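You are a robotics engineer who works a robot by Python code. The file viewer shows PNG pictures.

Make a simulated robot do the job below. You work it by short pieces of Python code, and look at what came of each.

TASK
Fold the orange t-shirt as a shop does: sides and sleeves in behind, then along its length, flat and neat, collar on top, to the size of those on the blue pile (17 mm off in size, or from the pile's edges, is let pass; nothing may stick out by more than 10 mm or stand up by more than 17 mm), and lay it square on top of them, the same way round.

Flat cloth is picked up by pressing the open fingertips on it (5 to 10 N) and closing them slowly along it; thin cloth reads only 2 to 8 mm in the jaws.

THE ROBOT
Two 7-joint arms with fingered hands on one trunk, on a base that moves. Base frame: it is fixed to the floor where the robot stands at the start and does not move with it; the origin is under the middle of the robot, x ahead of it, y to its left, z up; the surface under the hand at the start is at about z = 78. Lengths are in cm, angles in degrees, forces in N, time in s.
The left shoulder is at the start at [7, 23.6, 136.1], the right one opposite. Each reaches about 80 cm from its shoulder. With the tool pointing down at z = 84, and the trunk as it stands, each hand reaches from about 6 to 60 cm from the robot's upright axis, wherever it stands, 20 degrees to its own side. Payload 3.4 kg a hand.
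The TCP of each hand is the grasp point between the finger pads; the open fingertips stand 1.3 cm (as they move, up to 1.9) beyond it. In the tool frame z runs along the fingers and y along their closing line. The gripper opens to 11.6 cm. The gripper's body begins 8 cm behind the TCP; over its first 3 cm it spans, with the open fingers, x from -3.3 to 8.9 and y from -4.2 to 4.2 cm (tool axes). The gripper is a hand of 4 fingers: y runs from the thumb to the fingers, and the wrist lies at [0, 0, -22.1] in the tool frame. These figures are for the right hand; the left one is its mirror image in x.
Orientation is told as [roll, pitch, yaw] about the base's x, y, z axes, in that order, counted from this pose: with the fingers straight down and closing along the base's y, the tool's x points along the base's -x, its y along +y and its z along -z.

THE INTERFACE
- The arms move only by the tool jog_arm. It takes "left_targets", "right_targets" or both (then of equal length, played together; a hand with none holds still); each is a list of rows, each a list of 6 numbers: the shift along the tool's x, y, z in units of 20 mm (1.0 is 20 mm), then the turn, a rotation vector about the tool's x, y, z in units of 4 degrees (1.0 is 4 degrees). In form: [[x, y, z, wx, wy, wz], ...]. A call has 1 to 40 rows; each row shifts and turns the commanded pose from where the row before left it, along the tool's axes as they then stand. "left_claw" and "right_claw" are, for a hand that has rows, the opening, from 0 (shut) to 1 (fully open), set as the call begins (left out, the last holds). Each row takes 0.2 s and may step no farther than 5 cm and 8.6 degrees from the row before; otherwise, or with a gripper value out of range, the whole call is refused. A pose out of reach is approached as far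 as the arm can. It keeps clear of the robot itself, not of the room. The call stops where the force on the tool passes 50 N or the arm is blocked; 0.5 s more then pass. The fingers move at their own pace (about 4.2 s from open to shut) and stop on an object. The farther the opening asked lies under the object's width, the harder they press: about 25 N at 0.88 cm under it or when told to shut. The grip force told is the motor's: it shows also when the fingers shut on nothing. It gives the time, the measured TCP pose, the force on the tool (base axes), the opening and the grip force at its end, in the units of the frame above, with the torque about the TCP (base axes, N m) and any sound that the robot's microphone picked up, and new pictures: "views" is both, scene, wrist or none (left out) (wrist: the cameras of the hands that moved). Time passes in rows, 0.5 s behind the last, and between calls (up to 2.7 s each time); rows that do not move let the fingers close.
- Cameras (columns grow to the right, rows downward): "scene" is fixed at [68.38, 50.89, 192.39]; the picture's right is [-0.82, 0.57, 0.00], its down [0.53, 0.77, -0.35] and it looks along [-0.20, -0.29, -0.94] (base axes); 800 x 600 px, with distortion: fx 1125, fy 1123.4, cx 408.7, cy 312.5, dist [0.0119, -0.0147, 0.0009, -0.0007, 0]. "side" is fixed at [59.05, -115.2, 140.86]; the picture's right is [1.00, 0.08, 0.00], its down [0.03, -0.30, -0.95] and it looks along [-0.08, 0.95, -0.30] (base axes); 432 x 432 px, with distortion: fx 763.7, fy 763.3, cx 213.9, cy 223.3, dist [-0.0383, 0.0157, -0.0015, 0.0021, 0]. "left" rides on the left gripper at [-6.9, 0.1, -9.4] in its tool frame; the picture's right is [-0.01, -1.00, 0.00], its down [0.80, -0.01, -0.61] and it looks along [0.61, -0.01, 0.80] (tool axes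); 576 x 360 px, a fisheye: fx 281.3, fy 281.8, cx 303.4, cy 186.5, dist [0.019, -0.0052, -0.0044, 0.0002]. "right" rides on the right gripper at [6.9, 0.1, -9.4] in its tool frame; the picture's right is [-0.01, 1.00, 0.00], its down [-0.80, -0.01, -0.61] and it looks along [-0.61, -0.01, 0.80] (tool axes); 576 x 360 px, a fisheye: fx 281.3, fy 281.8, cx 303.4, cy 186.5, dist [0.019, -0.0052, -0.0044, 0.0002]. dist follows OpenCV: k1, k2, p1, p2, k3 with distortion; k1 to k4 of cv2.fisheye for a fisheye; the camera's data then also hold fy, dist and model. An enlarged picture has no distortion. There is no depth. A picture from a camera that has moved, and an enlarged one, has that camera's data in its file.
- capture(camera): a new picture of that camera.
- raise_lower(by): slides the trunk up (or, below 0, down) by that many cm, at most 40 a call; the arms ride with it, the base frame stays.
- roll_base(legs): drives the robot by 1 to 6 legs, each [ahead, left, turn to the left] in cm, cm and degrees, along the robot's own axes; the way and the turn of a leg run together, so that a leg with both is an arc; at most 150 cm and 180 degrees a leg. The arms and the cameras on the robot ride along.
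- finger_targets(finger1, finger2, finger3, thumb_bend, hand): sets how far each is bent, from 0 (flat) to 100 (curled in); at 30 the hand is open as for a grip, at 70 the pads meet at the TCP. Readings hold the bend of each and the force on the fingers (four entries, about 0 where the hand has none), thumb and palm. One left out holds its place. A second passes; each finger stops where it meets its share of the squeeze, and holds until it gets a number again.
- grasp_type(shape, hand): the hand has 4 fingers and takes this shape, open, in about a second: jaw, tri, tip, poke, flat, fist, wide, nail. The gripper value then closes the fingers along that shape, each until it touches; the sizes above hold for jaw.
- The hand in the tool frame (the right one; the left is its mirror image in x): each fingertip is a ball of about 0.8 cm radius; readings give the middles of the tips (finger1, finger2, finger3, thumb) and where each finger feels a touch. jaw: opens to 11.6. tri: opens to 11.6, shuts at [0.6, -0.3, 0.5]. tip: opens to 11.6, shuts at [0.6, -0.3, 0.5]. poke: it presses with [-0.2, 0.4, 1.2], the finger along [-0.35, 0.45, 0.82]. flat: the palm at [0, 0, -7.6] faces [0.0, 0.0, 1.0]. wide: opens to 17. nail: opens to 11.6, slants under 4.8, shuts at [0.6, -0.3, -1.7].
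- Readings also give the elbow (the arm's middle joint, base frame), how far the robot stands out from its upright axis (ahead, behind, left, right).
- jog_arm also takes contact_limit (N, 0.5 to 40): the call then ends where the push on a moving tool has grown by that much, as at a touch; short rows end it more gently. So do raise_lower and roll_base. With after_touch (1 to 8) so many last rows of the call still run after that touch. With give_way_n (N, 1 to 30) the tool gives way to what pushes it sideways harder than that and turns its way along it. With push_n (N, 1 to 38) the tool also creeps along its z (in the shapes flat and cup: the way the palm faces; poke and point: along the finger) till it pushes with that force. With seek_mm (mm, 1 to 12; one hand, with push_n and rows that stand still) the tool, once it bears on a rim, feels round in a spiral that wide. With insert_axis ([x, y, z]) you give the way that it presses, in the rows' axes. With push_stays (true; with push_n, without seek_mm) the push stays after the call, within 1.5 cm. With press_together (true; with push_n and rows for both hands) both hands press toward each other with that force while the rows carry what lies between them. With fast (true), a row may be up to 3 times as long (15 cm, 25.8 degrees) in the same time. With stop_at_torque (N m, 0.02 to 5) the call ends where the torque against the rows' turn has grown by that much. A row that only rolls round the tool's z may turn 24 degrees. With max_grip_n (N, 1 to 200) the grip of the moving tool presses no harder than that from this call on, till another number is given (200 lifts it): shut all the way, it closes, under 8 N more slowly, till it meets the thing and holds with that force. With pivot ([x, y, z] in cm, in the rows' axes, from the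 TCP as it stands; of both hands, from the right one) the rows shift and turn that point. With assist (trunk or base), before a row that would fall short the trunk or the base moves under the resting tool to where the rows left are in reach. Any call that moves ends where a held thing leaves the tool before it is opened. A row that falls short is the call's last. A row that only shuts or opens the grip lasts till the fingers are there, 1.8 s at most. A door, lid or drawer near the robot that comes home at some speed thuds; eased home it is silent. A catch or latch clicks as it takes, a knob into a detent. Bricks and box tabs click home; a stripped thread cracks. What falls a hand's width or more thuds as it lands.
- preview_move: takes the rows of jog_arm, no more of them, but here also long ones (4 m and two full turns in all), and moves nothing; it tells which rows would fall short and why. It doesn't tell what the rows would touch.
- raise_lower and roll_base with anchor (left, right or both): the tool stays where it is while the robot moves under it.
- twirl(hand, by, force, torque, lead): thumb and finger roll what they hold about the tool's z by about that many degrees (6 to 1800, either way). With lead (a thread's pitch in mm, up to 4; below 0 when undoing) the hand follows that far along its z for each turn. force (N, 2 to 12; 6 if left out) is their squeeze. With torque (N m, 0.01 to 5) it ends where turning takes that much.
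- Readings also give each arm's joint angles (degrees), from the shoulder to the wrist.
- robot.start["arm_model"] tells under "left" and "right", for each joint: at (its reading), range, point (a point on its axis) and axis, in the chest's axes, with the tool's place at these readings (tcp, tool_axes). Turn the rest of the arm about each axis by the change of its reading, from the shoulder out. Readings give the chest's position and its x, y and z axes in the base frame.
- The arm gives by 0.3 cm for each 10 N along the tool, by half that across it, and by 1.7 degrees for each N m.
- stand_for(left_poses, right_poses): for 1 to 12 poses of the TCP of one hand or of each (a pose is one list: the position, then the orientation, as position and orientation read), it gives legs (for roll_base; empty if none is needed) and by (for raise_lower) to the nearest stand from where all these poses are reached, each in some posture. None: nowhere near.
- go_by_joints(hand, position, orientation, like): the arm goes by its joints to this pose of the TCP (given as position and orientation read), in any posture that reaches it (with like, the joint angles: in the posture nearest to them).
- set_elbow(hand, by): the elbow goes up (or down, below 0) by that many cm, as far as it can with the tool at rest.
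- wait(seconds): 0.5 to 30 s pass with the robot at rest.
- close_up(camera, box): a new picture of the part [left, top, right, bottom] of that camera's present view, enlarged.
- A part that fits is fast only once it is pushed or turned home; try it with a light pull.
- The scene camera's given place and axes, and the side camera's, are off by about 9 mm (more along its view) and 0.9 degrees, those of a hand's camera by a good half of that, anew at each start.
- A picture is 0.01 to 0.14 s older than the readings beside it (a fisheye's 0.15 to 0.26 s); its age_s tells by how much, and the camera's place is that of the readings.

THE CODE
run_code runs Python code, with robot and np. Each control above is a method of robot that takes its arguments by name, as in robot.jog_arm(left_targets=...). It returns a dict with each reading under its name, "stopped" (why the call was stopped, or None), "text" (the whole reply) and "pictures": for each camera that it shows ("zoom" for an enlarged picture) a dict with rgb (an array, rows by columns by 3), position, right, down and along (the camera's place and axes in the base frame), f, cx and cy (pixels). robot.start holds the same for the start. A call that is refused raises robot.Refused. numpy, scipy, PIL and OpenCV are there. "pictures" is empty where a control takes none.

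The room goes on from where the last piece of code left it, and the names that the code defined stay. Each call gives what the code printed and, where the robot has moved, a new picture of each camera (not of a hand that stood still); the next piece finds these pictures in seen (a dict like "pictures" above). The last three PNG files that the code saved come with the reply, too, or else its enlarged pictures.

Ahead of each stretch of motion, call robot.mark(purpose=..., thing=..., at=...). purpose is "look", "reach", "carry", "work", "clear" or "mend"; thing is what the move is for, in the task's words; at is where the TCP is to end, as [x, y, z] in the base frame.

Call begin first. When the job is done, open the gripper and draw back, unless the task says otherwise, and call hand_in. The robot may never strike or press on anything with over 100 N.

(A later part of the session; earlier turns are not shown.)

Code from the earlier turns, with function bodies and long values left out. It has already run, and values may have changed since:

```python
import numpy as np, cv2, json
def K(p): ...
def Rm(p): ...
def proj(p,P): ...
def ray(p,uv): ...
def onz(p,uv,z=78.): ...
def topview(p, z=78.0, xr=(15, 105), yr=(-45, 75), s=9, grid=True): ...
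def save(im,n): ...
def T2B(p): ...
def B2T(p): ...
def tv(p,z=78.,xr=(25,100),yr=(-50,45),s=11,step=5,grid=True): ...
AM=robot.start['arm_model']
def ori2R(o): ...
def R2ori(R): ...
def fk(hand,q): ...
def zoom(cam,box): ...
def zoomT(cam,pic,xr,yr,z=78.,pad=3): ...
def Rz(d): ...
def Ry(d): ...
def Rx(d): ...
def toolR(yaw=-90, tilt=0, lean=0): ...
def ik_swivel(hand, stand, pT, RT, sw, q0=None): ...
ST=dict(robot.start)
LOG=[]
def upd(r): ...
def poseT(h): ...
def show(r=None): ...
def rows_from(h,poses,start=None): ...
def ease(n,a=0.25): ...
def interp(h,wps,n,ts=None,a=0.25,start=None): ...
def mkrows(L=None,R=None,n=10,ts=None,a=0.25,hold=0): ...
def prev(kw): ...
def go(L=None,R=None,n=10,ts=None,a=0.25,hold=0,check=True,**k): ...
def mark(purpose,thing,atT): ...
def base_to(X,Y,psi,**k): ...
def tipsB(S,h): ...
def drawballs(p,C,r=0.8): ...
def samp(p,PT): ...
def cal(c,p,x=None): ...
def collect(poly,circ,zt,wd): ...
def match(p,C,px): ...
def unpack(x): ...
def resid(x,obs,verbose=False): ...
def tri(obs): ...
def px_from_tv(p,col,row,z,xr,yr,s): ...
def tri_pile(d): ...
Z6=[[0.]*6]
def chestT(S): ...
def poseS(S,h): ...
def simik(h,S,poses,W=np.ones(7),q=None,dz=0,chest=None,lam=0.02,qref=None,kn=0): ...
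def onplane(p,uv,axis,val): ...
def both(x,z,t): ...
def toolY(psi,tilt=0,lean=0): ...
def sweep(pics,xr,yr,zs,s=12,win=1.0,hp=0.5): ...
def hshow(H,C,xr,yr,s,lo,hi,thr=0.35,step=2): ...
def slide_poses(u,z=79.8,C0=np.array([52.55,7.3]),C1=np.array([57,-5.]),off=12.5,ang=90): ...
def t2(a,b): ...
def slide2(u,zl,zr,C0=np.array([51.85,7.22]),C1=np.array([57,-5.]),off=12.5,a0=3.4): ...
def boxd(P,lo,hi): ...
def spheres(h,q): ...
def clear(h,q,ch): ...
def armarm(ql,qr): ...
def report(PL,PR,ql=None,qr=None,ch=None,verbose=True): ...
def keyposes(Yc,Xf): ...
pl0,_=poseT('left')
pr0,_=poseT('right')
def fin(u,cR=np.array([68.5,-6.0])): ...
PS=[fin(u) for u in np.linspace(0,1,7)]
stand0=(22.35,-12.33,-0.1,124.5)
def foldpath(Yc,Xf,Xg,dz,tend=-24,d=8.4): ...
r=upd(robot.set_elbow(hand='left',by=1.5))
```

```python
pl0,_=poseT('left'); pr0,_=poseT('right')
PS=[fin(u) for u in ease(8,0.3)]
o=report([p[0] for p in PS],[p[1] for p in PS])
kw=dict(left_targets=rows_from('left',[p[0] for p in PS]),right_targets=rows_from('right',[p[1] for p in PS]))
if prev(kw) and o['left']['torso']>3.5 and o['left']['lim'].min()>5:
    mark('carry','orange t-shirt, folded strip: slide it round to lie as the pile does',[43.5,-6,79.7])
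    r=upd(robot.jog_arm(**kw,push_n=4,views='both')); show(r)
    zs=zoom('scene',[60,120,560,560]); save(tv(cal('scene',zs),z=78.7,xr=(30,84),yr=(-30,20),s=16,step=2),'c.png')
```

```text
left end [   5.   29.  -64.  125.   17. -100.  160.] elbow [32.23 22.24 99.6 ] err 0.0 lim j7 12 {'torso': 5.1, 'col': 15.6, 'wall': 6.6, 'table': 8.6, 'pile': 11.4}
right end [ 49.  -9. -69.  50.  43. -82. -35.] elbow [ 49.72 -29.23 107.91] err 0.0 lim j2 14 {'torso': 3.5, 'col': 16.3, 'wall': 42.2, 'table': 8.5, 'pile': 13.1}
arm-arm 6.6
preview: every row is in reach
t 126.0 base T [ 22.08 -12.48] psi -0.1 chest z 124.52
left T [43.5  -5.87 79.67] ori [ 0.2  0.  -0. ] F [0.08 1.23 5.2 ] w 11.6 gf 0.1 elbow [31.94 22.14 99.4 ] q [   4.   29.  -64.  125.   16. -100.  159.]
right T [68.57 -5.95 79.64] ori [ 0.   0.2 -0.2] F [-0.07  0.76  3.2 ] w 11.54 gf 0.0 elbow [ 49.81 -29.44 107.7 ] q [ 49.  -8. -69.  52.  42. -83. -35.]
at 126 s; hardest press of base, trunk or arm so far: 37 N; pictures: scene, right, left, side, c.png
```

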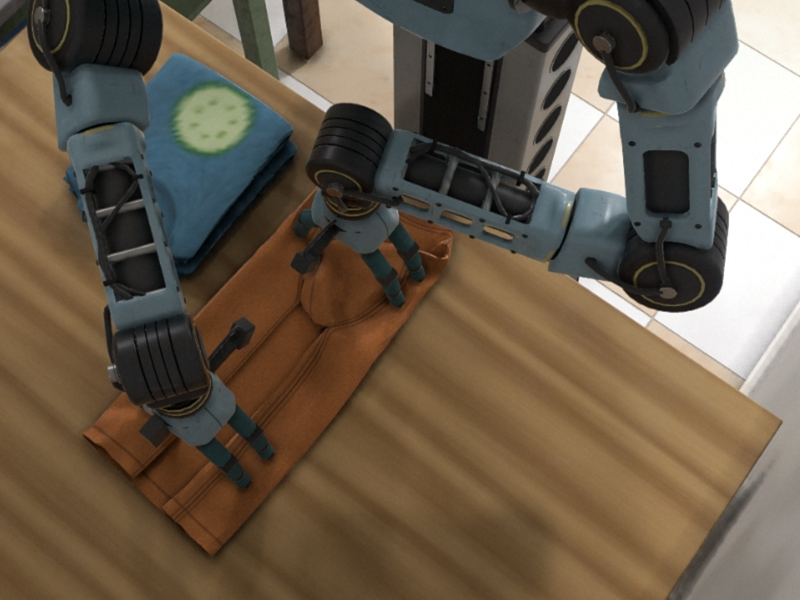

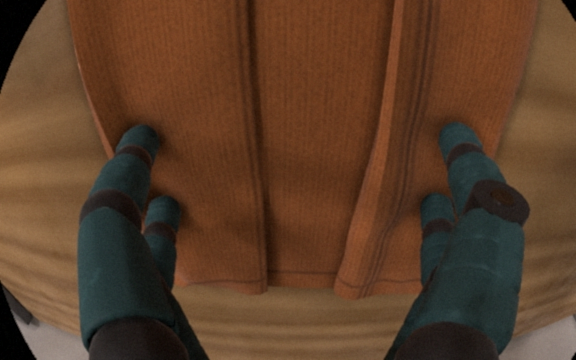

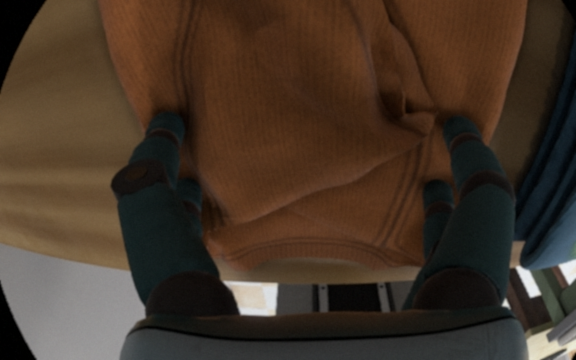

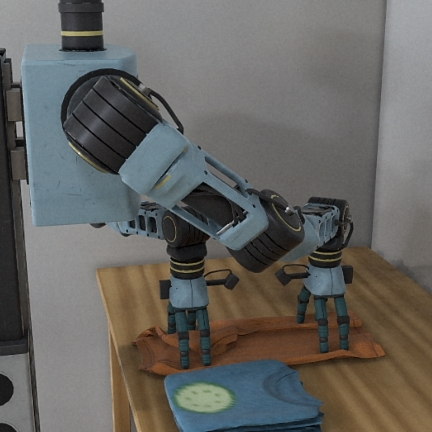

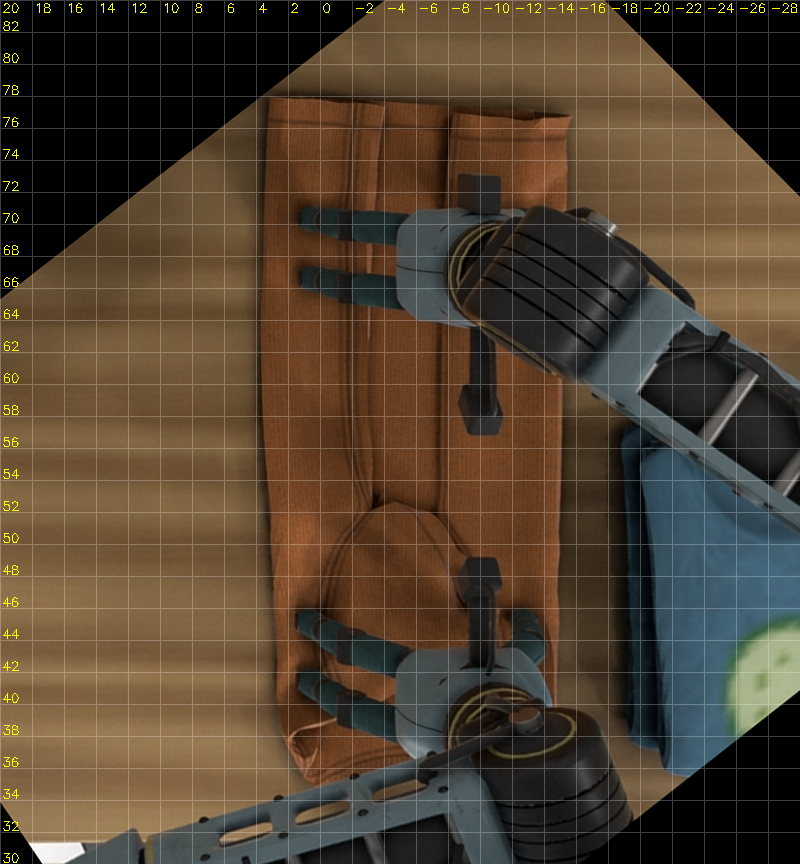

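```python
mark('clear','orange t-shirt, folded strip',[43.5,-5.9,84])
r=go(L=[([43.5,-5.87,83.6],toolR(0))],R=[([68.5,-5.95,83.6],toolR(0))],n=4,a=0.3,check=False)
wl=[([46.5,0.2,86],toolR(-90))]; wr=[([58,-13,87],toolR(45)),([46.5,-16.8,86],toolR(90))]
PL=interp('left',wl,14); PR=interp('right',wr,14); o=report(PL,PR)
if o['aa']>1.5 and min(o[h][k] for h in('left','right') for k in('torso','col'))>3 and o['left']['wall']>4:
    mark('reach','orange t-shirt, shoulder corners',[39,2.5,79.7])
    r=go(L=wl,R=wr,n=14,left_claw=0.25,right_claw=0.25)
    r=base_to(15,-10,0)
```

```text
t 127.5 base T [ 22.08 -12.48] psi -0.1 chest z 124.51
left T [43.53 -5.93 83.5 ] ori [-0.2  0.  -0. ] F [-0.12 -0.38 -0.2 ] w 11.54 gf 0.3 elbow [32.36 21.79 99.3 ] q [   4.   28.  -62.  131.   17. -107.  160.]
right T [68.46 -6.   83.4 ] ori [-0.1  0.2 -0.1] F [-0.29  0.72 -0.6 ] w 11.51 gf 0.0 elbow [ 50.49 -30.6  108.1 ] q [ 50.  -6. -68.  60.  43. -89. -32.]
left end [ 27.  48. -71. 138.  40. -96.  79.] elbow [ 39.06  29.75 106.94] err 0.0 lim j4 6 {'torso': 3.5, 'col': 15.5, 'wall': 5.3, 'table': 12.3, 'pile': 14.0}
right end [ 46.  30. -90. 128.  47. -95. -85.] elbow [ 47.15 -47.26 107.2 ] err 0.0 lim j4 16 {'torso': 4.1, 'col': 16.9, 'wall': 42.4, 'table': 12.4, 'pile': 11.2}
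arm-arm 2.3
preview: every row is in reach
Traceback (most recent call last):
  File "code62", line 8, in <module>
    r=go(L=wl,R=wr,n=14,left_claw=0.25,right_claw=0.25)
  File "code10", line 43, in go
    r=upd(robot.jog_arm(**kw,**k)); show(r); return r
          ~~~~~~~~~~~~~^^^^^^^^^^
Refused: row 8 steps farther than a row can; nothing moved
at 127 s; hardest press of base, trunk or arm so far: 37 N; pictures: scene, right, left, side
```

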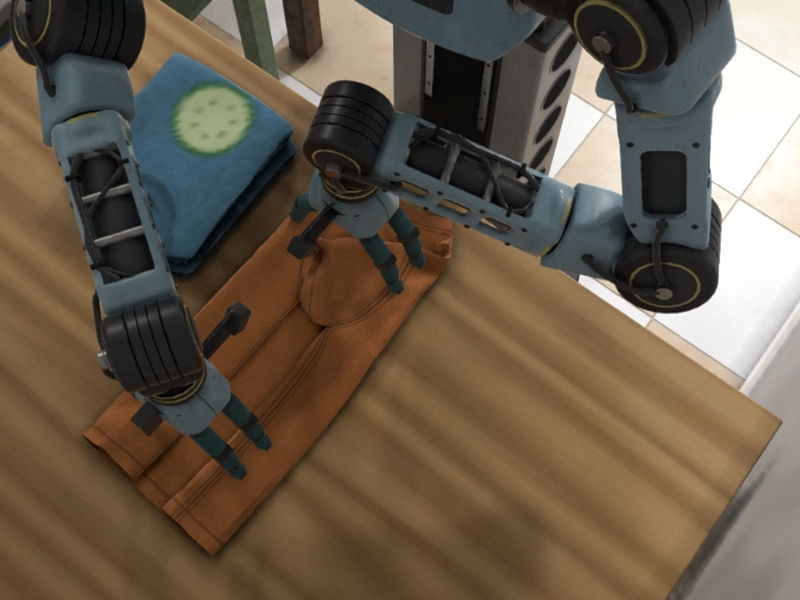

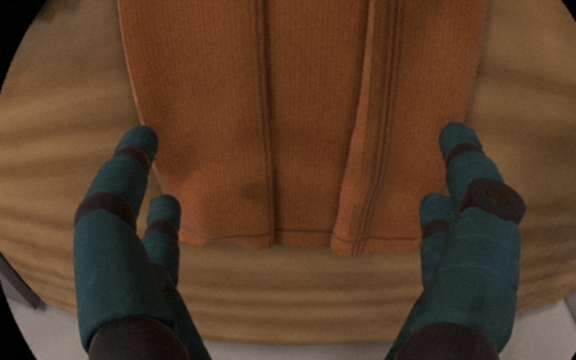

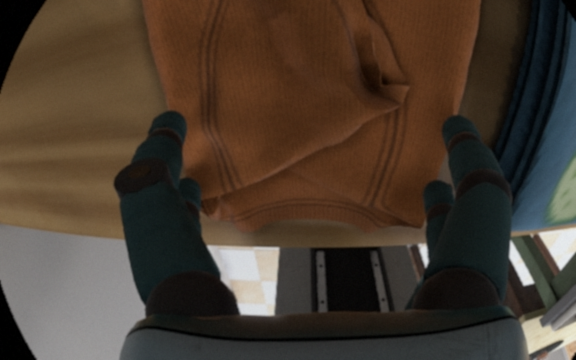

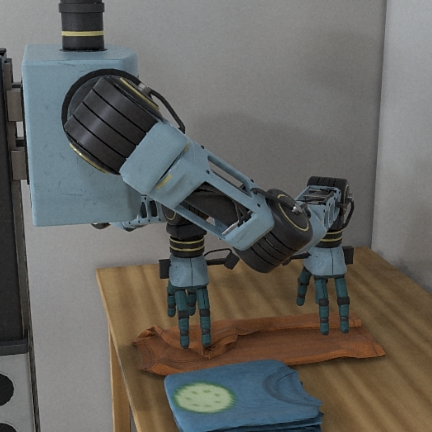

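```python
mark('reach','orange t-shirt, shoulder corners',[39,2.5,79.7])
r=base_to(14.5,-12.5,0)
wl=[([39.5,2.6,85],toolR(-90))]; wr=[([50.5,-12,86.5],toolR(45)),([39.5,-14.6,85],toolR(90))]
PL=interp('left',wl,16,[2],0.2); PR=interp('right',wr,16,[1,2],0.2); o=report(PL,PR)
if o['aa']>1.5 and min(o[h][k] for h in('left','right') for k in('torso','col'))>3 and o['left']['wall']>3.5:
    kw=dict(left_targets=rows_from('left',PL),right_targets=rows_from('right',PR))
    if prev(kw):
        r=upd(robot.jog_arm(**kw,left_claw=0.25,right_claw=0.25,views='both')); show(r)
```

```text
t 129.5 base T [ 14.63 -12.66] psi 0.2 chest z 124.51
left T [36.02 -5.88 83.51] ori [-0.2  0.   0.1] F [-0.16 -0.16 -0.5 ] w 11.54 gf 0.1 elbow [24.8  21.79 99.3 ] q [   4.   28.  -62.  131.   17. -107.  160.]
right T [60.95 -5.92 83.46] ori [-0.2 -0.3  0. ] F [-0.54  0.28 -0.7 ] w 11.51 gf 0.1 elbow [ 43.02 -30.63 108.1 ] q [ 50.  -6. -68.  61.  43. -89. -32.]
left end [ 25.  54. -70. 137.  41. -92.  76.] elbow [ 30.21  31.62 108.34] err 0.0 lim j4 7 {'torso': 3.5, 'col': 15.5, 'wall': 3.4, 'table': 12.3, 'pile': 14.0}
right end [ 47.  25. -91. 122.  47. -95. -84.] elbow [ 40.4  -45.07 106.7 ] err 0.0 lim j6 18 {'torso': 4.1, 'col': 16.9, 'wall': 42.2, 'table': 12.4, 'pile': 10.7}
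arm-arm 2.5
at 129 s; hardest press of base, trunk or arm so far: 37 N; pictures: scene, right, left, side
```

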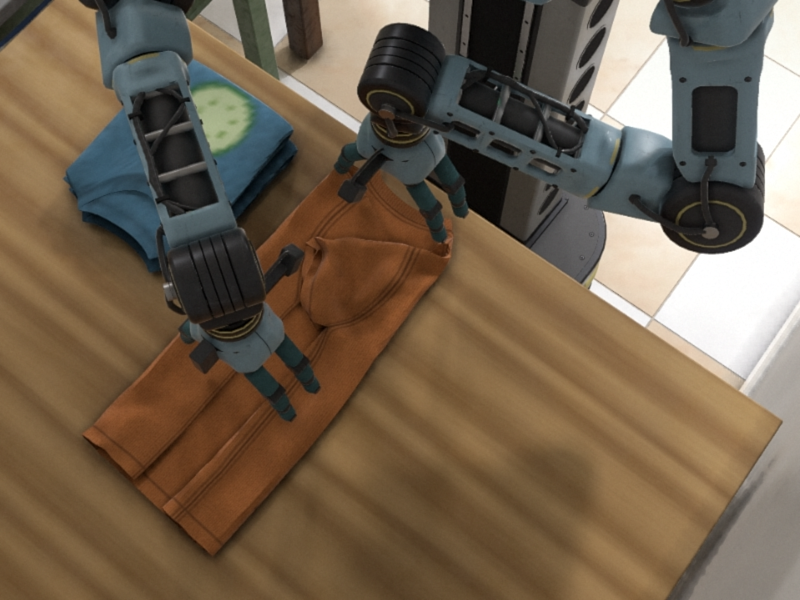

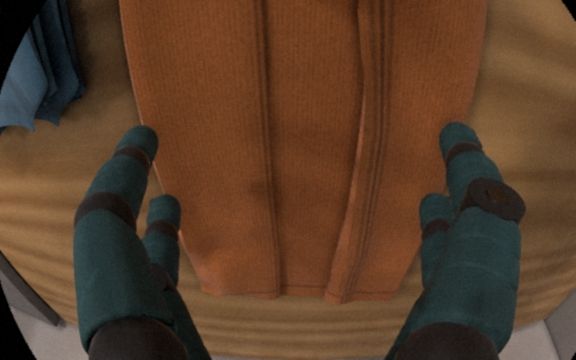

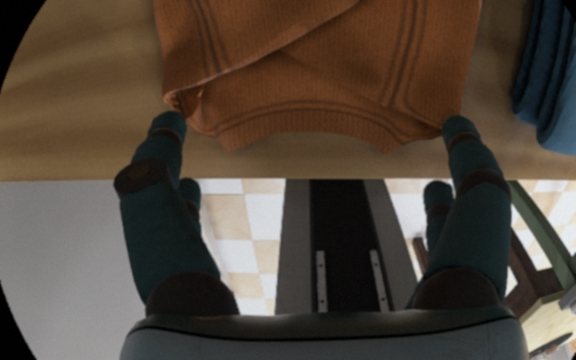

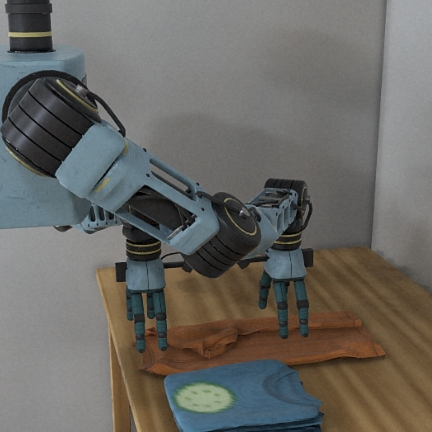

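```python
zl=zoom('left',[140,0,500,190]); zs=zoom('scene',[300,140,480,320])
zl1=zoom('left',[150,60,260,170]); zl2=zoom('left',[370,60,490,170])
xr,yr=(31,50),(-18,6)
save(np.hstack([tv(cal('left',zl),z=79.0,xr=xr,yr=yr,s=30,step=1),tv(cal('scene',zs),z=79.0,xr=xr,yr=yr,s=30,step=1)]),'a.png')
save(np.hstack([zl1['rgb'],zl2['rgb']]),'b.png')
H,C=sweep([cal('scene',zs),cal('left',zl)],xr,yr,np.arange(77.8,82.5,0.1),s=20,win=0.8); save(hshow(H,C,xr,yr,20,78,82,step=1),'c.png')
```

```text
at 129 s; hardest press of base, trunk or arm so far: 37 N; pictures: a.png, b.png, c.png
```

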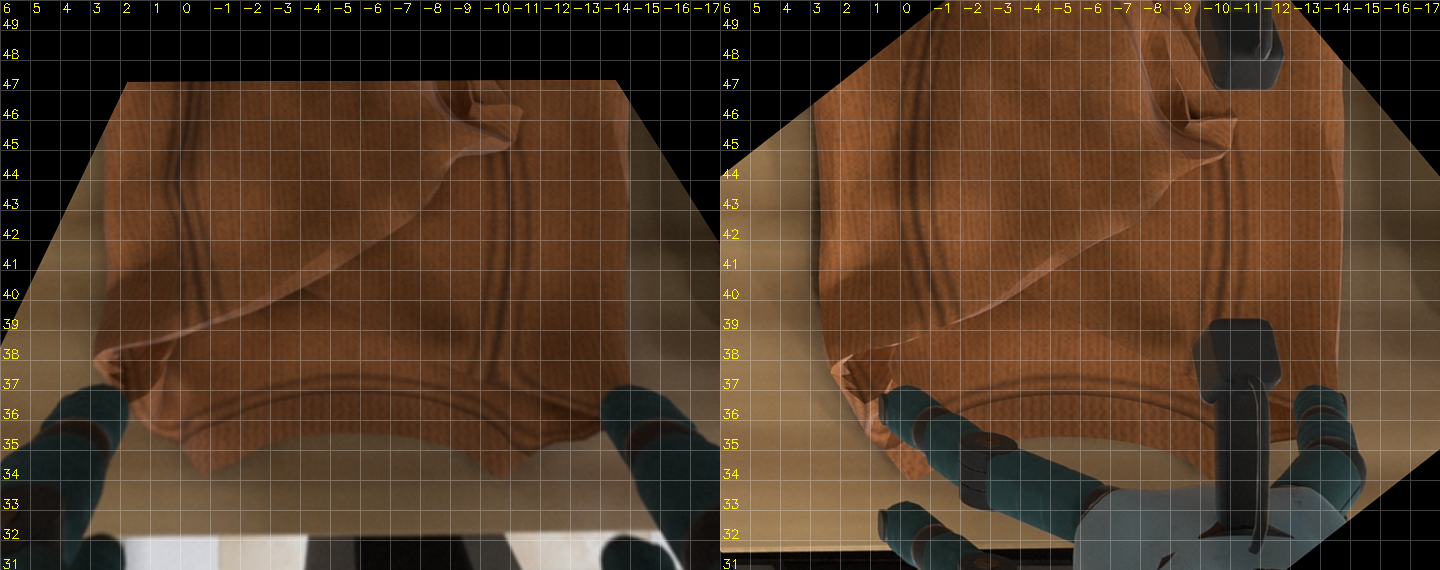

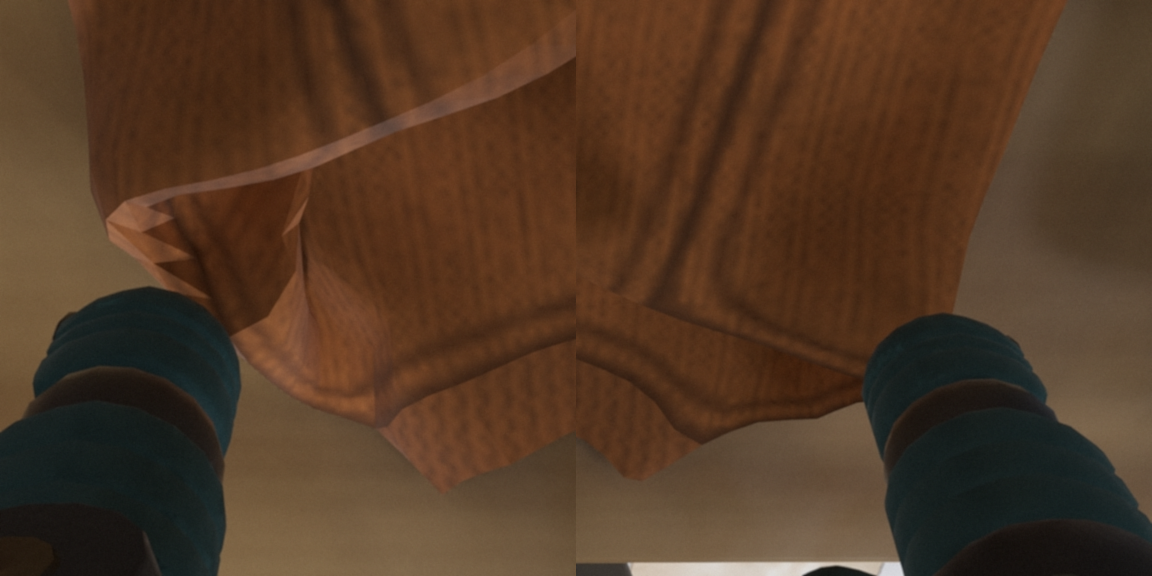

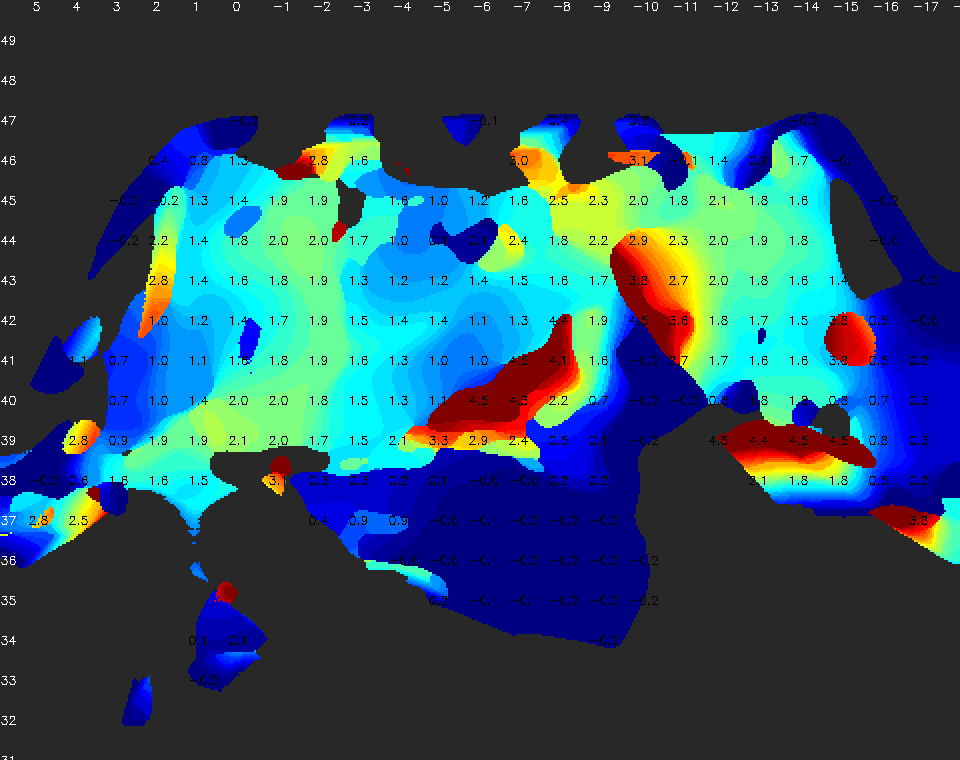

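```python
YL,YR=2.9,-15.1
wl=[([37.9,YL,83.5],toolR(-90))]; wr=[([48.5,-12,86],toolR(45)),([37.2,YR,83.5],toolR(90))]
PL=interp('left',wl,16,[2],0.2); PR=interp('right',wr,16,[1,2],0.2); o=report(PL,PR)
ch=chestT(ST)
PL2=[(np.array([37.9,YL,z]),toolR(-90)) for z in(82,79.7)]; PR2=[(np.array([37.2,YR,z]),toolR(90)) for z in(82,79.7)]
o2=report(PL2,PR2,o['left']['q'],o['right']['q'])
for dz in (10,14):
    chh=(ch[0]+[0,0,dz],ch[1]); P=[]
    for y,yaw,x0 in((YL,-90,37.9),(YR,90,37.2)):
        P.append(interp('left',[([x0+2,y,98],toolR(yaw,4)),([x0+10,y,92],toolR(yaw,-6)),([x0+17,y,82],toolR(yaw,-24))],12,[1,2,3],0,start=(np.array([x0,y,79.7+dz]),toolR(yaw))))
    print('dz',dz); o3=report(P[0],P[1],o2['left']['q'],o2['right']['q'],chh)
    print([np.round(k[0][[3,5]]) for k in o3['left']['o']],[np.round(k[0][[3,5]]) for k in o3['right']['o']])
```

```text
left end [ 23.  55. -73. 138.  37. -89.  77.] elbow [ 29.34  32.04 108.42] err 0.0 lim j4 6 {'torso': 3.5, 'col': 15.5, 'wall': 3.0, 'table': 12.3, 'pile': 14.0}
right end [ 45.  26. -94. 124.  43. -93. -82.] elbow [ 39.63 -45.48 106.13] err 0.0 lim j6 17 {'torso': 4.1, 'col': 16.9, 'wall': 42.2, 'table': 12.3, 'pile': 9.1}
arm-arm 2.5
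left end [ 21.  53. -75. 131.  33. -84.  75.] elbow [ 28.87  31.47 107.5 ] err 0.0 lim j4 9 {'torso': 7.3, 'col': 19.0, 'wall': 3.2, 'table': 8.5, 'pile': 14.4}
right end [ 43.  26. -97. 118.  39. -88. -83.] elbow [ 38.83 -45.35 105.3 ] err 0.0 lim j4 22 {'torso': 6.4, 'col': 18.7, 'wall': 51.2, 'table': 8.5, 'pile': 5.5}
arm-arm 3.6
dz 10
left end [ 42.  18. -68.  54.  63. -88.  33.] elbow [ 40.29  17.04 115.35] err 0.0 lim j4 1 {'torso': 6.3, 'col': 18.1, 'wall': 2.6, 'table': 9.8, 'pile': 15.1}
right end [  49.   -3.  -82.   35.   73.  -82. -141.] elbow [ 42.39 -31.58 117.19] err 0.0 lim j4 15 {'torso': 4.3, 'col': 16.8, 'wall': 51.2, 'table': 9.8, 'pile': 6.8}
arm-arm 3.6
[array([137., -88.]), array([141., -92.]), array([143., -94.]), array([143., -94.]), array([139., -94.]), array([132., -93.]), array([123., -91.]), array([114., -90.]), array([103., -90.]), array([ 90., -90.]), array([ 75., -89.]), array([ 54., -88.])] [array([124., -93.]), array([127., -96.]), array([129., -99.]), array([129., -99.]), array([125., -97.]), array([119., -94.]), array([111., -90.]), array([103., -88.]), array([ 92., -86.]), array([ 79., -84.]), array([ 62., -83.]), array([ 35., -82.])]
dz 14
left end [ 42.  10. -69.  38.  63. -81.  25.] elbow [ 40.68  13.38 118.98] err 0.0 lim j4 6 {'torso': 6.2, 'col': 17.4, 'wall': 2.9, 'table': 9.8, 'pile': 15.1}
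right end [  49.  -21.  -81.    6.   76.  -72. -164.] elbow [ 40.47 -23.75 122.84] err 4.1 lim j2 2 {'torso': 1.5, 'col': 15.0, 'wall': 48.4, 'table': 11.8, 'pile': 8.3}
arm-arm 2.2
[array([135., -86.]), array([137., -88.]), array([138., -89.]), array([138., -89.]), array([133., -88.]), array([126., -87.]), array([117., -86.]), array([108., -85.]), array([ 96., -85.]), array([ 83., -85.]), array([ 65., -84.]), array([ 38., -81.])] [array([122., -91.]), array([124., -92.]), array([124., -93.]), array([124., -93.]), array([120., -91.]), array([114., -88.]), array([106., -85.]), array([ 97., -82.]), array([ 85., -80.]), array([ 71., -79.]), array([ 50., -78.]), array([  6., -72.])]
at 129 s; hardest press of base, trunk or arm so far: 37 N; pictures: none, as the robot has not moved
```

```python
kw=dict(left_targets=rows_from('left',PL),right_targets=rows_from('right',PR))
if prev(kw):
    r=upd(robot.jog_arm(**kw,left_claw=0.23,right_claw=0.23)); show(r)
    r=upd(robot.set_elbow(hand='left',by=-4.5)); show(r)
    print({k:round(float(v),1) for k,v in clear('left',ST['left_joint angles'],chestT(ST)).items()})
    zl=zoom('left',[170,20,450,240]); zr=zoom('right',[160,30,440,260]); xr,yr=(31,46),(-19,7)
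    save(np.vstack([tv(cal('left',zl),z=79.0,xr=xr,yr=yr,s=30,step=1),tv(cal('right',zr),z=79.0,xr=xr,yr=yr,s=30,step=1)]),'a.png')
```

```text
preview: every row is in reach
t 133.3 base T [ 14.63 -12.66] psi 0.2 chest z 124.48
left T [37.93  2.93 83.5 ] ori [ -0.2   0.1 -90.1] F [-0.75 -0.39 -1.2 ] w 2.58 gf 0.0 elbow [ 29.54  32.04 108.3 ] q [ 24.  55. -73. 138.  37. -90.  77.]
right T [ 37.2  -15.14  83.47] ori [-0.1  0.1 90. ] F [ 0.06  0.19 -0.4 ] w 2.75 gf 0.0 elbow [ 39.64 -45.51 106.  ] q [ 45.  26. -95. 125.  42. -93. -81.]
t 134.5 base T [ 14.63 -12.66] psi 0.2 chest z 124.55
left T [37.95  2.86 83.5 ] ori [ -0.2  -0.1 -89.9] F [-0.28 -0.22 -0.9 ] w 2.58 gf 0.0 elbow [ 23.03  29.39 103.9 ] q [ -1.  46. -49. 138.  27. -98.  63.]
right T [ 37.22 -15.13  83.5 ] ori [-0.1  0.  90. ] F [-0.03  0.22 -0.4 ] w 2.75 gf 0.0 elbow [ 39.64 -45.51 106.1 ] q [ 45.  26. -95. 124.  42. -93. -81.]
{'torso': 6.6, 'col': 17.2, 'wall': 5.7, 'table': 12.4, 'pile': 16.5}
at 134 s; hardest press of base, trunk or arm so far: 37 N; pictures: scene, right, left, side, a.png
```

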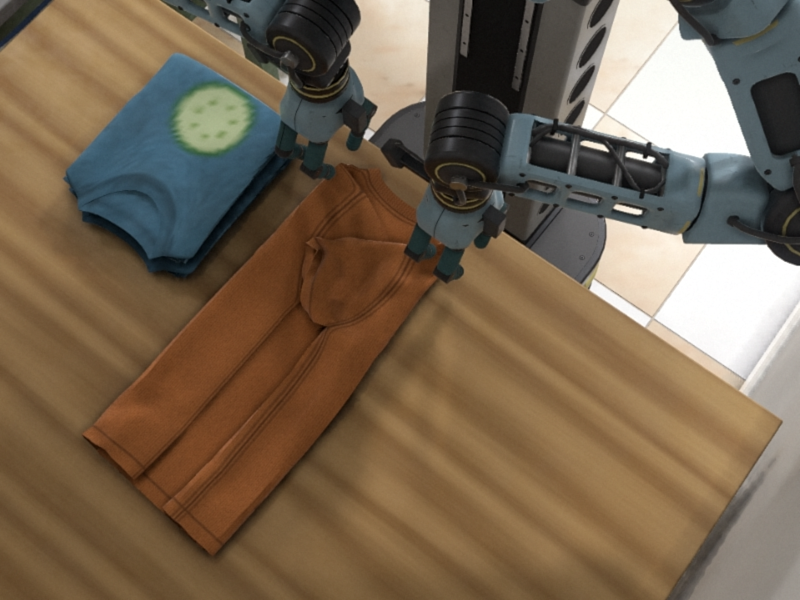

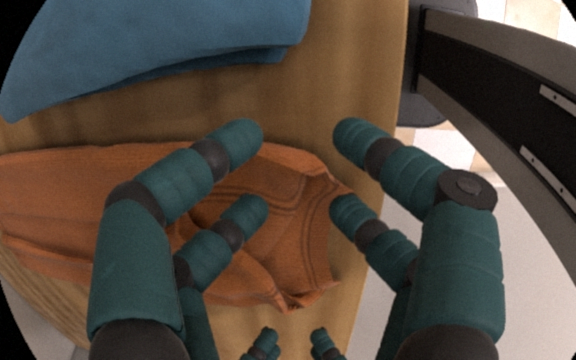

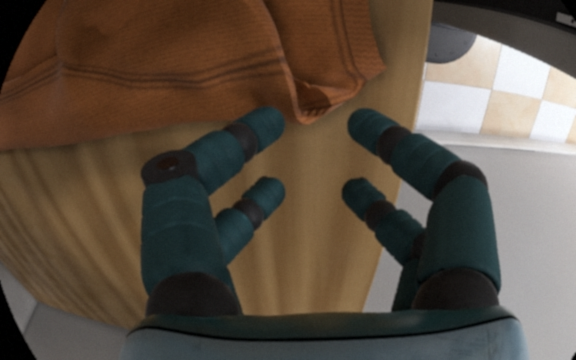

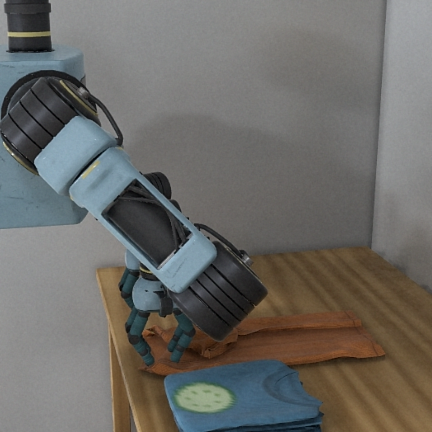

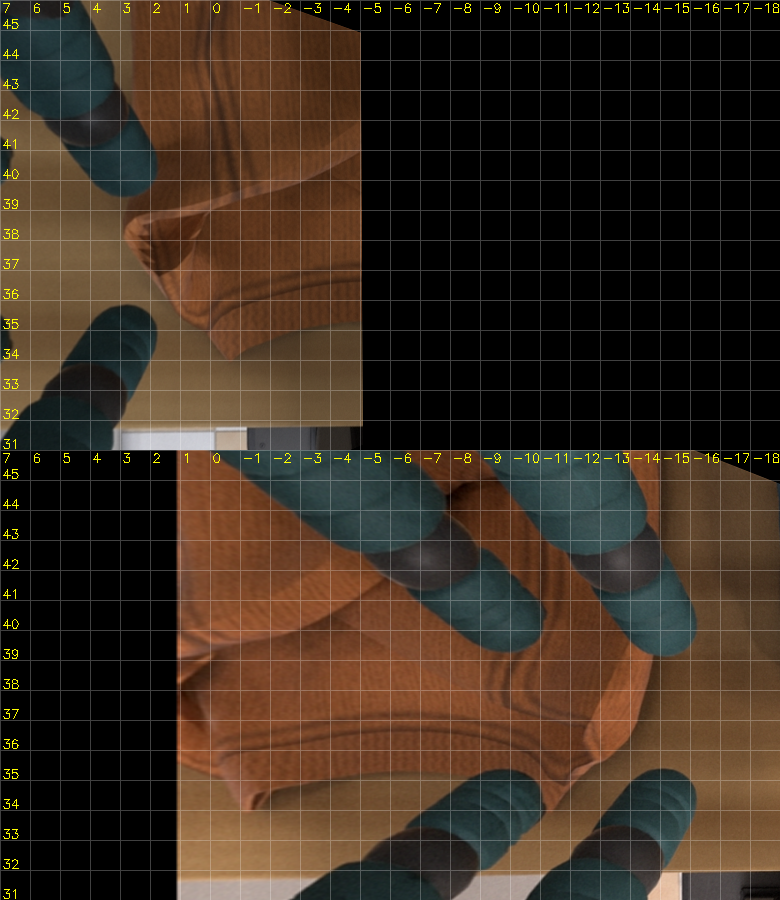

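```python
YL,YR=3.2,-14.85
r=go(L=[([38.3,YL,82],toolR(-90)),([38.3,YL,79.8],toolR(-90))],R=[([37.3,YR,82],toolR(90)),([37.3,YR,79.8],toolR(90))],n=6,ts=[2,5],a=0.2)
r=upd(robot.jog_arm(left_targets=Z6*4,right_targets=Z6*4,push_n=6)); show(r)
r=upd(robot.jog_arm(left_targets=Z6*6,right_targets=Z6*6,left_claw=0,right_claw=0,push_n=6,max_grip_n=25,views='both')); show(r)
print(ST['left_fingertips'],ST['right_fingertips'])
zl=zoom('left',[220,30,410,220]); zr=zoom('right',[200,120,400,320]); save(np.hstack([zl['rgb'],zr['rgb']]),'a.png')
```

```text
preview: every row is in reach
t 136.9 base T [ 14.62 -12.66] psi 0.2 chest z 124.55
left T [38.27  3.22 79.82] ori [  0.2   0.2 -90. ] F [-0.31 -0.32  0.2 ] w 2.61 gf 0.0 elbow [ 22.46  29.26 103.7 ] q [ -3.  46. -51. 131.  24. -92.  61.]
right T [ 37.36 -14.81  79.75] ori [-0.1  0.  90. ] F [-0.7   0.12  0.6 ] w 2.75 gf 0.0 elbow [ 38.94 -45.07 105.3 ] q [ 43.  25. -97. 118.  39. -88. -83.]
t 138.0 base T [ 14.63 -12.66] psi 0.2 chest z 124.56
left T [38.31  3.2  79.55] ori [  0.5   0.  -89.9] F [-0.01  0.95  5.8 ] w 2.64 gf 0.0 elbow [ 22.36  29.29 103.8 ] q [ -3.  46. -51. 131.  24. -91.  61.]
right T [ 37.37 -14.81  79.59] ori [-0.3 -0.1 89.9] F [ 0.49 -1.1   5.9 ] w 2.75 gf 0.1 elbow [ 38.91 -45.17 105.2 ] q [ 43.  25. -97. 118.  39. -88. -83.]
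t 144.1 base T [ 14.63 -12.66] psi 0.2 chest z 124.55
left T [38.32  3.19 79.52] ori [  0.5  -0.1 -89.9] F [0.44 0.07 5.8 ] w 0.0 gf 25.3 elbow [ 22.36  29.29 103.8 ] q [ -3.  46. -51. 131.  24. -91.  61.]
right T [ 37.28 -14.74  79.58] ori [-0.2  0.  89.9] F [-0.13  0.57  5.4 ] w 0.0 gf 24.7 elbow [ 38.94 -45.07 105.2 ] q [ 43.  25. -97. 118.  39. -88. -83.]
[[-1.85, 1.59, 0.38], [1.87, 0.39, 0.6], [1.92, -0.44, 0.57], [-1.81, -0.04, 0.4]] [[1.83, 0.54, 0.79], [-1.9, 0.06, 0.34], [-1.93, -1.48, 0.28], [1.92, -0.27, 0.41]]
at 144 s; hardest press of base, trunk or arm so far: 37 N; pictures: scene, right, left, side, a.png
```

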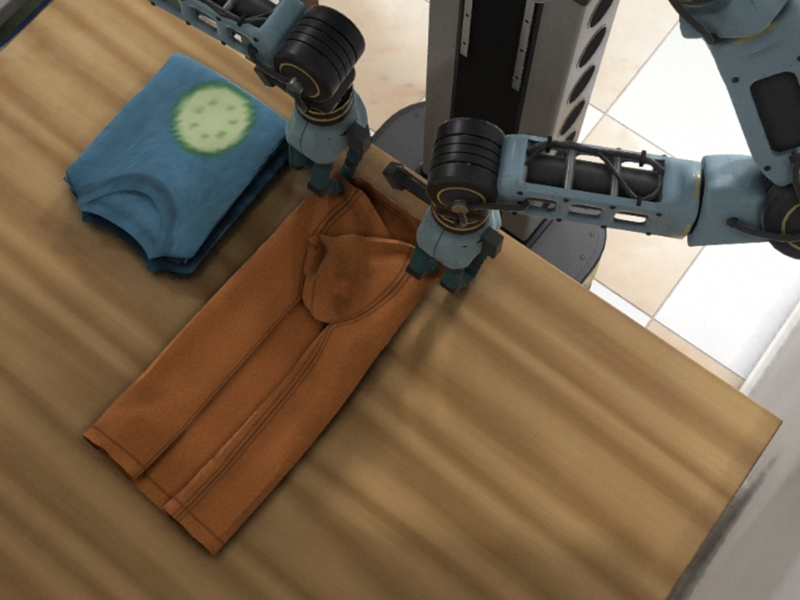

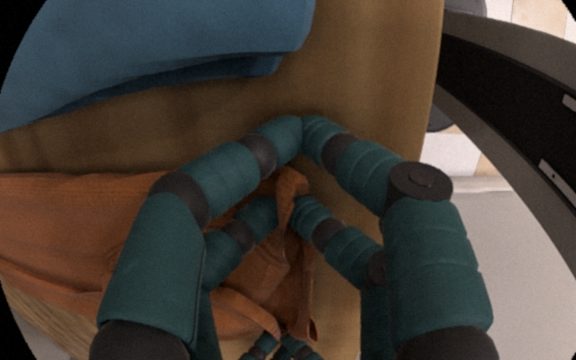

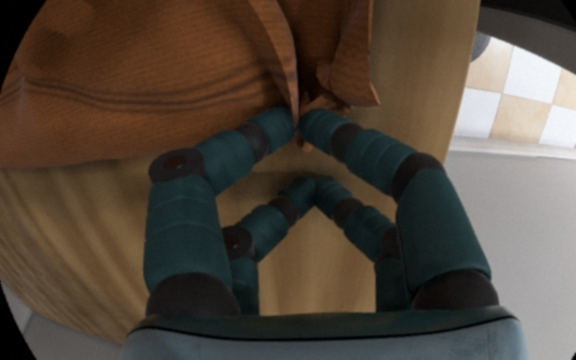

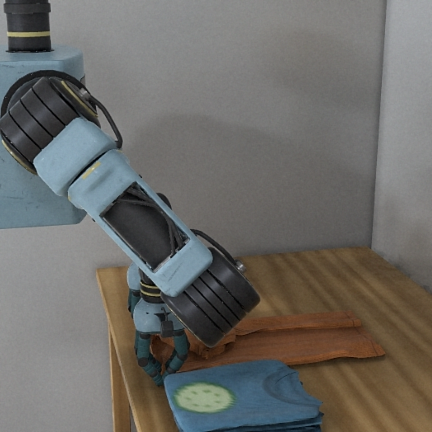

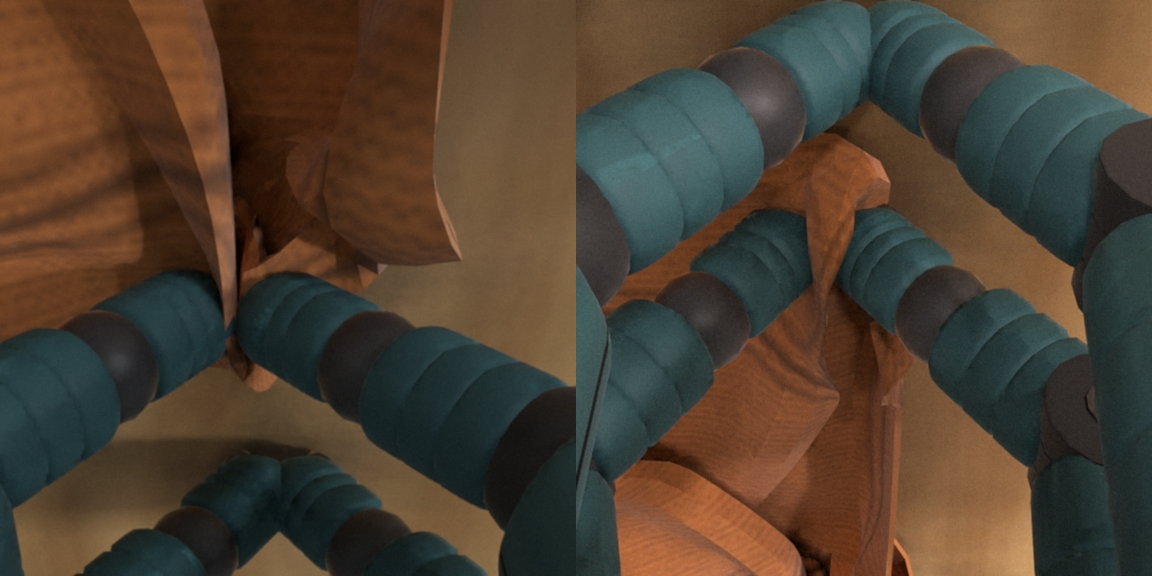

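```python
mark('work','orange t-shirt: fold it along its length, collar on top',[39,YL,98])
r=go(L=[([38.3,YL,83.8],toolR(-90))],R=[([37.4,YR+0.05,83.8],toolR(90))],n=6,a=0.3,views='both')
zl=zoom('left',[220,30,410,220]); zr=zoom('right',[200,160,400,360]); save(np.hstack([zl['rgb'],zr['rgb']]),'a.png')
zs=zoom('scene',[290,130,490,330]); save(zs['rgb'],'b.png')
```

```text
preview: every row is in reach
t 146.1 base T [ 14.63 -12.66] psi 0.2 chest z 124.54
left T [38.26  3.21 83.5 ] ori [ -0.5   0.2 -90. ] F [-0.19  0.06 -0.9 ] w 0.0 gf 24.7 elbow [ 23.03  29.39 104.  ] q [ -1.  46. -48. 137.  28. -98.  62.]
right T [ 37.49 -14.8   83.62] ori [ 0.6 -0.1 89.9] F [ 0.34  0.42 -0.7 ] w 0.0 gf 25.0 elbow [ 39.83 -45.25 106.2 ] q [ 45.  26. -94. 124.  44. -93. -82.]
at 147 s; hardest press of base, trunk or arm so far: 37 N; pictures: scene, right, left, side, a.png, b.png
```

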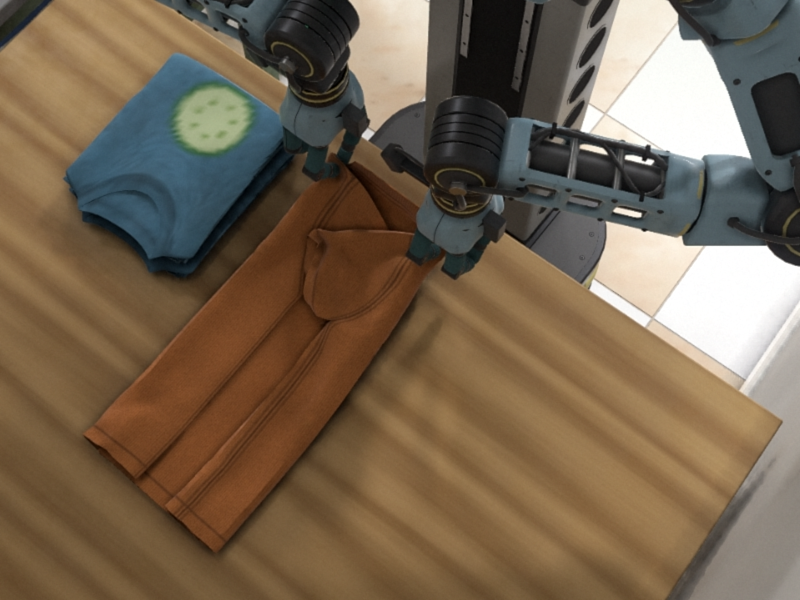

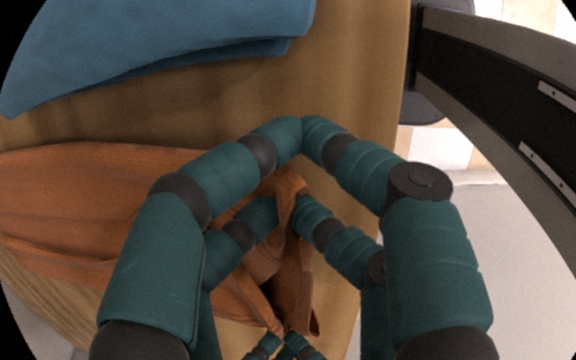

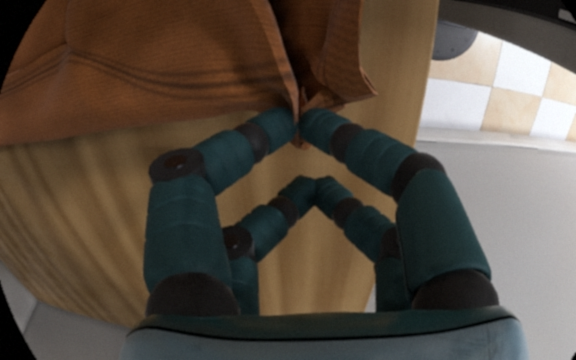

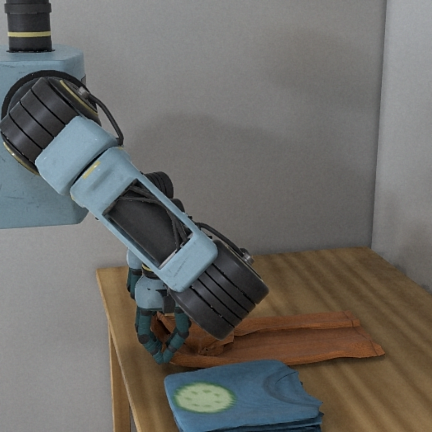

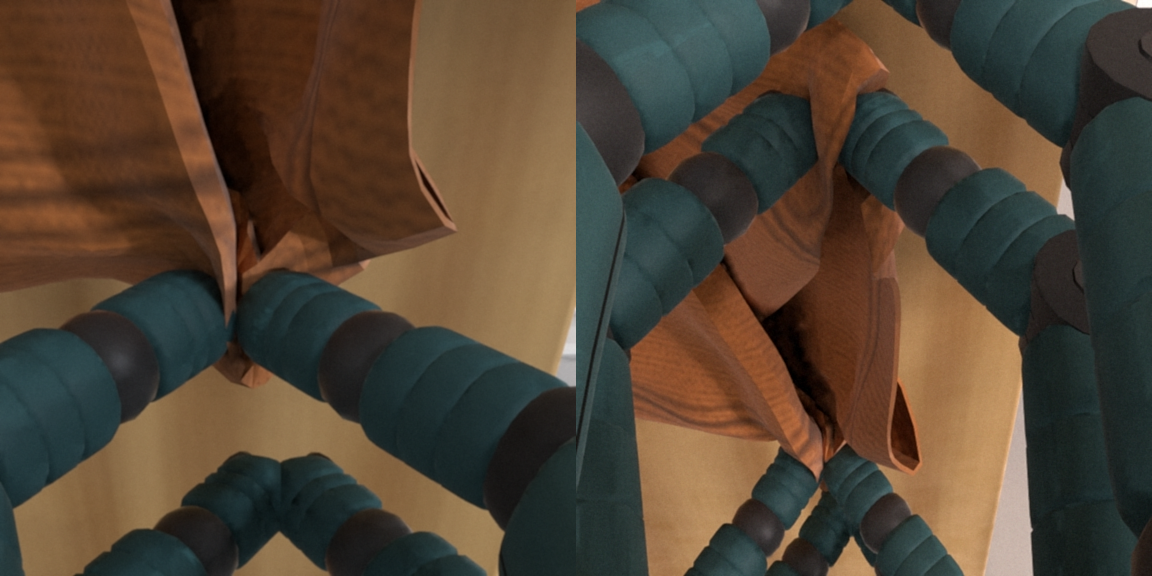

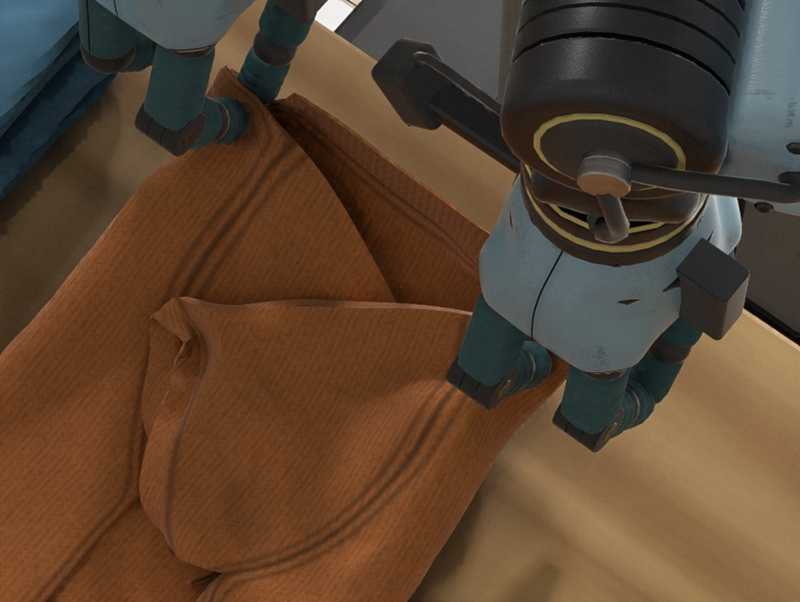

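```python
r=upd(robot.raise_lower(by=13)); show(r)
zs=zoom('scene',[90,100,520,540]); save(tv(cal('scene',zs),z=78.8,xr=(28,80),yr=(-24,12),s=17,step=2),'a.png')
zd=zoom('side',[100,220,340,400]); save(cv2.resize(zd['rgb'],None,fx=2,fy=2,interpolation=cv2.INTER_CUBIC),'b.png')
```

```text
t 151.2 base T [ 14.62 -12.66] psi 0.2 chest z 137.57
left T [38.28  3.21 96.38] ori [ -0.5   0.2 -90. ] F [ 0.01 -0.63 -1.2 ] w 0.0 gf 25.1 elbow [ 23.15  29.46 117.  ] q [ -1.  46. -48. 137.  28. -98.  63.]
right T [ 37.5  -14.8   96.53] ori [ 0.6  0.  89.9] F [-0.41  0.03 -0.9 ] w 0.0 gf 24.7 elbow [ 39.83 -45.25 119.2 ] q [ 45.  26. -94. 124.  44. -93. -82.]
at 152 s; hardest press of base, trunk or arm so far: 37 N; pictures: scene, right, left, side, a.png, b.png
```

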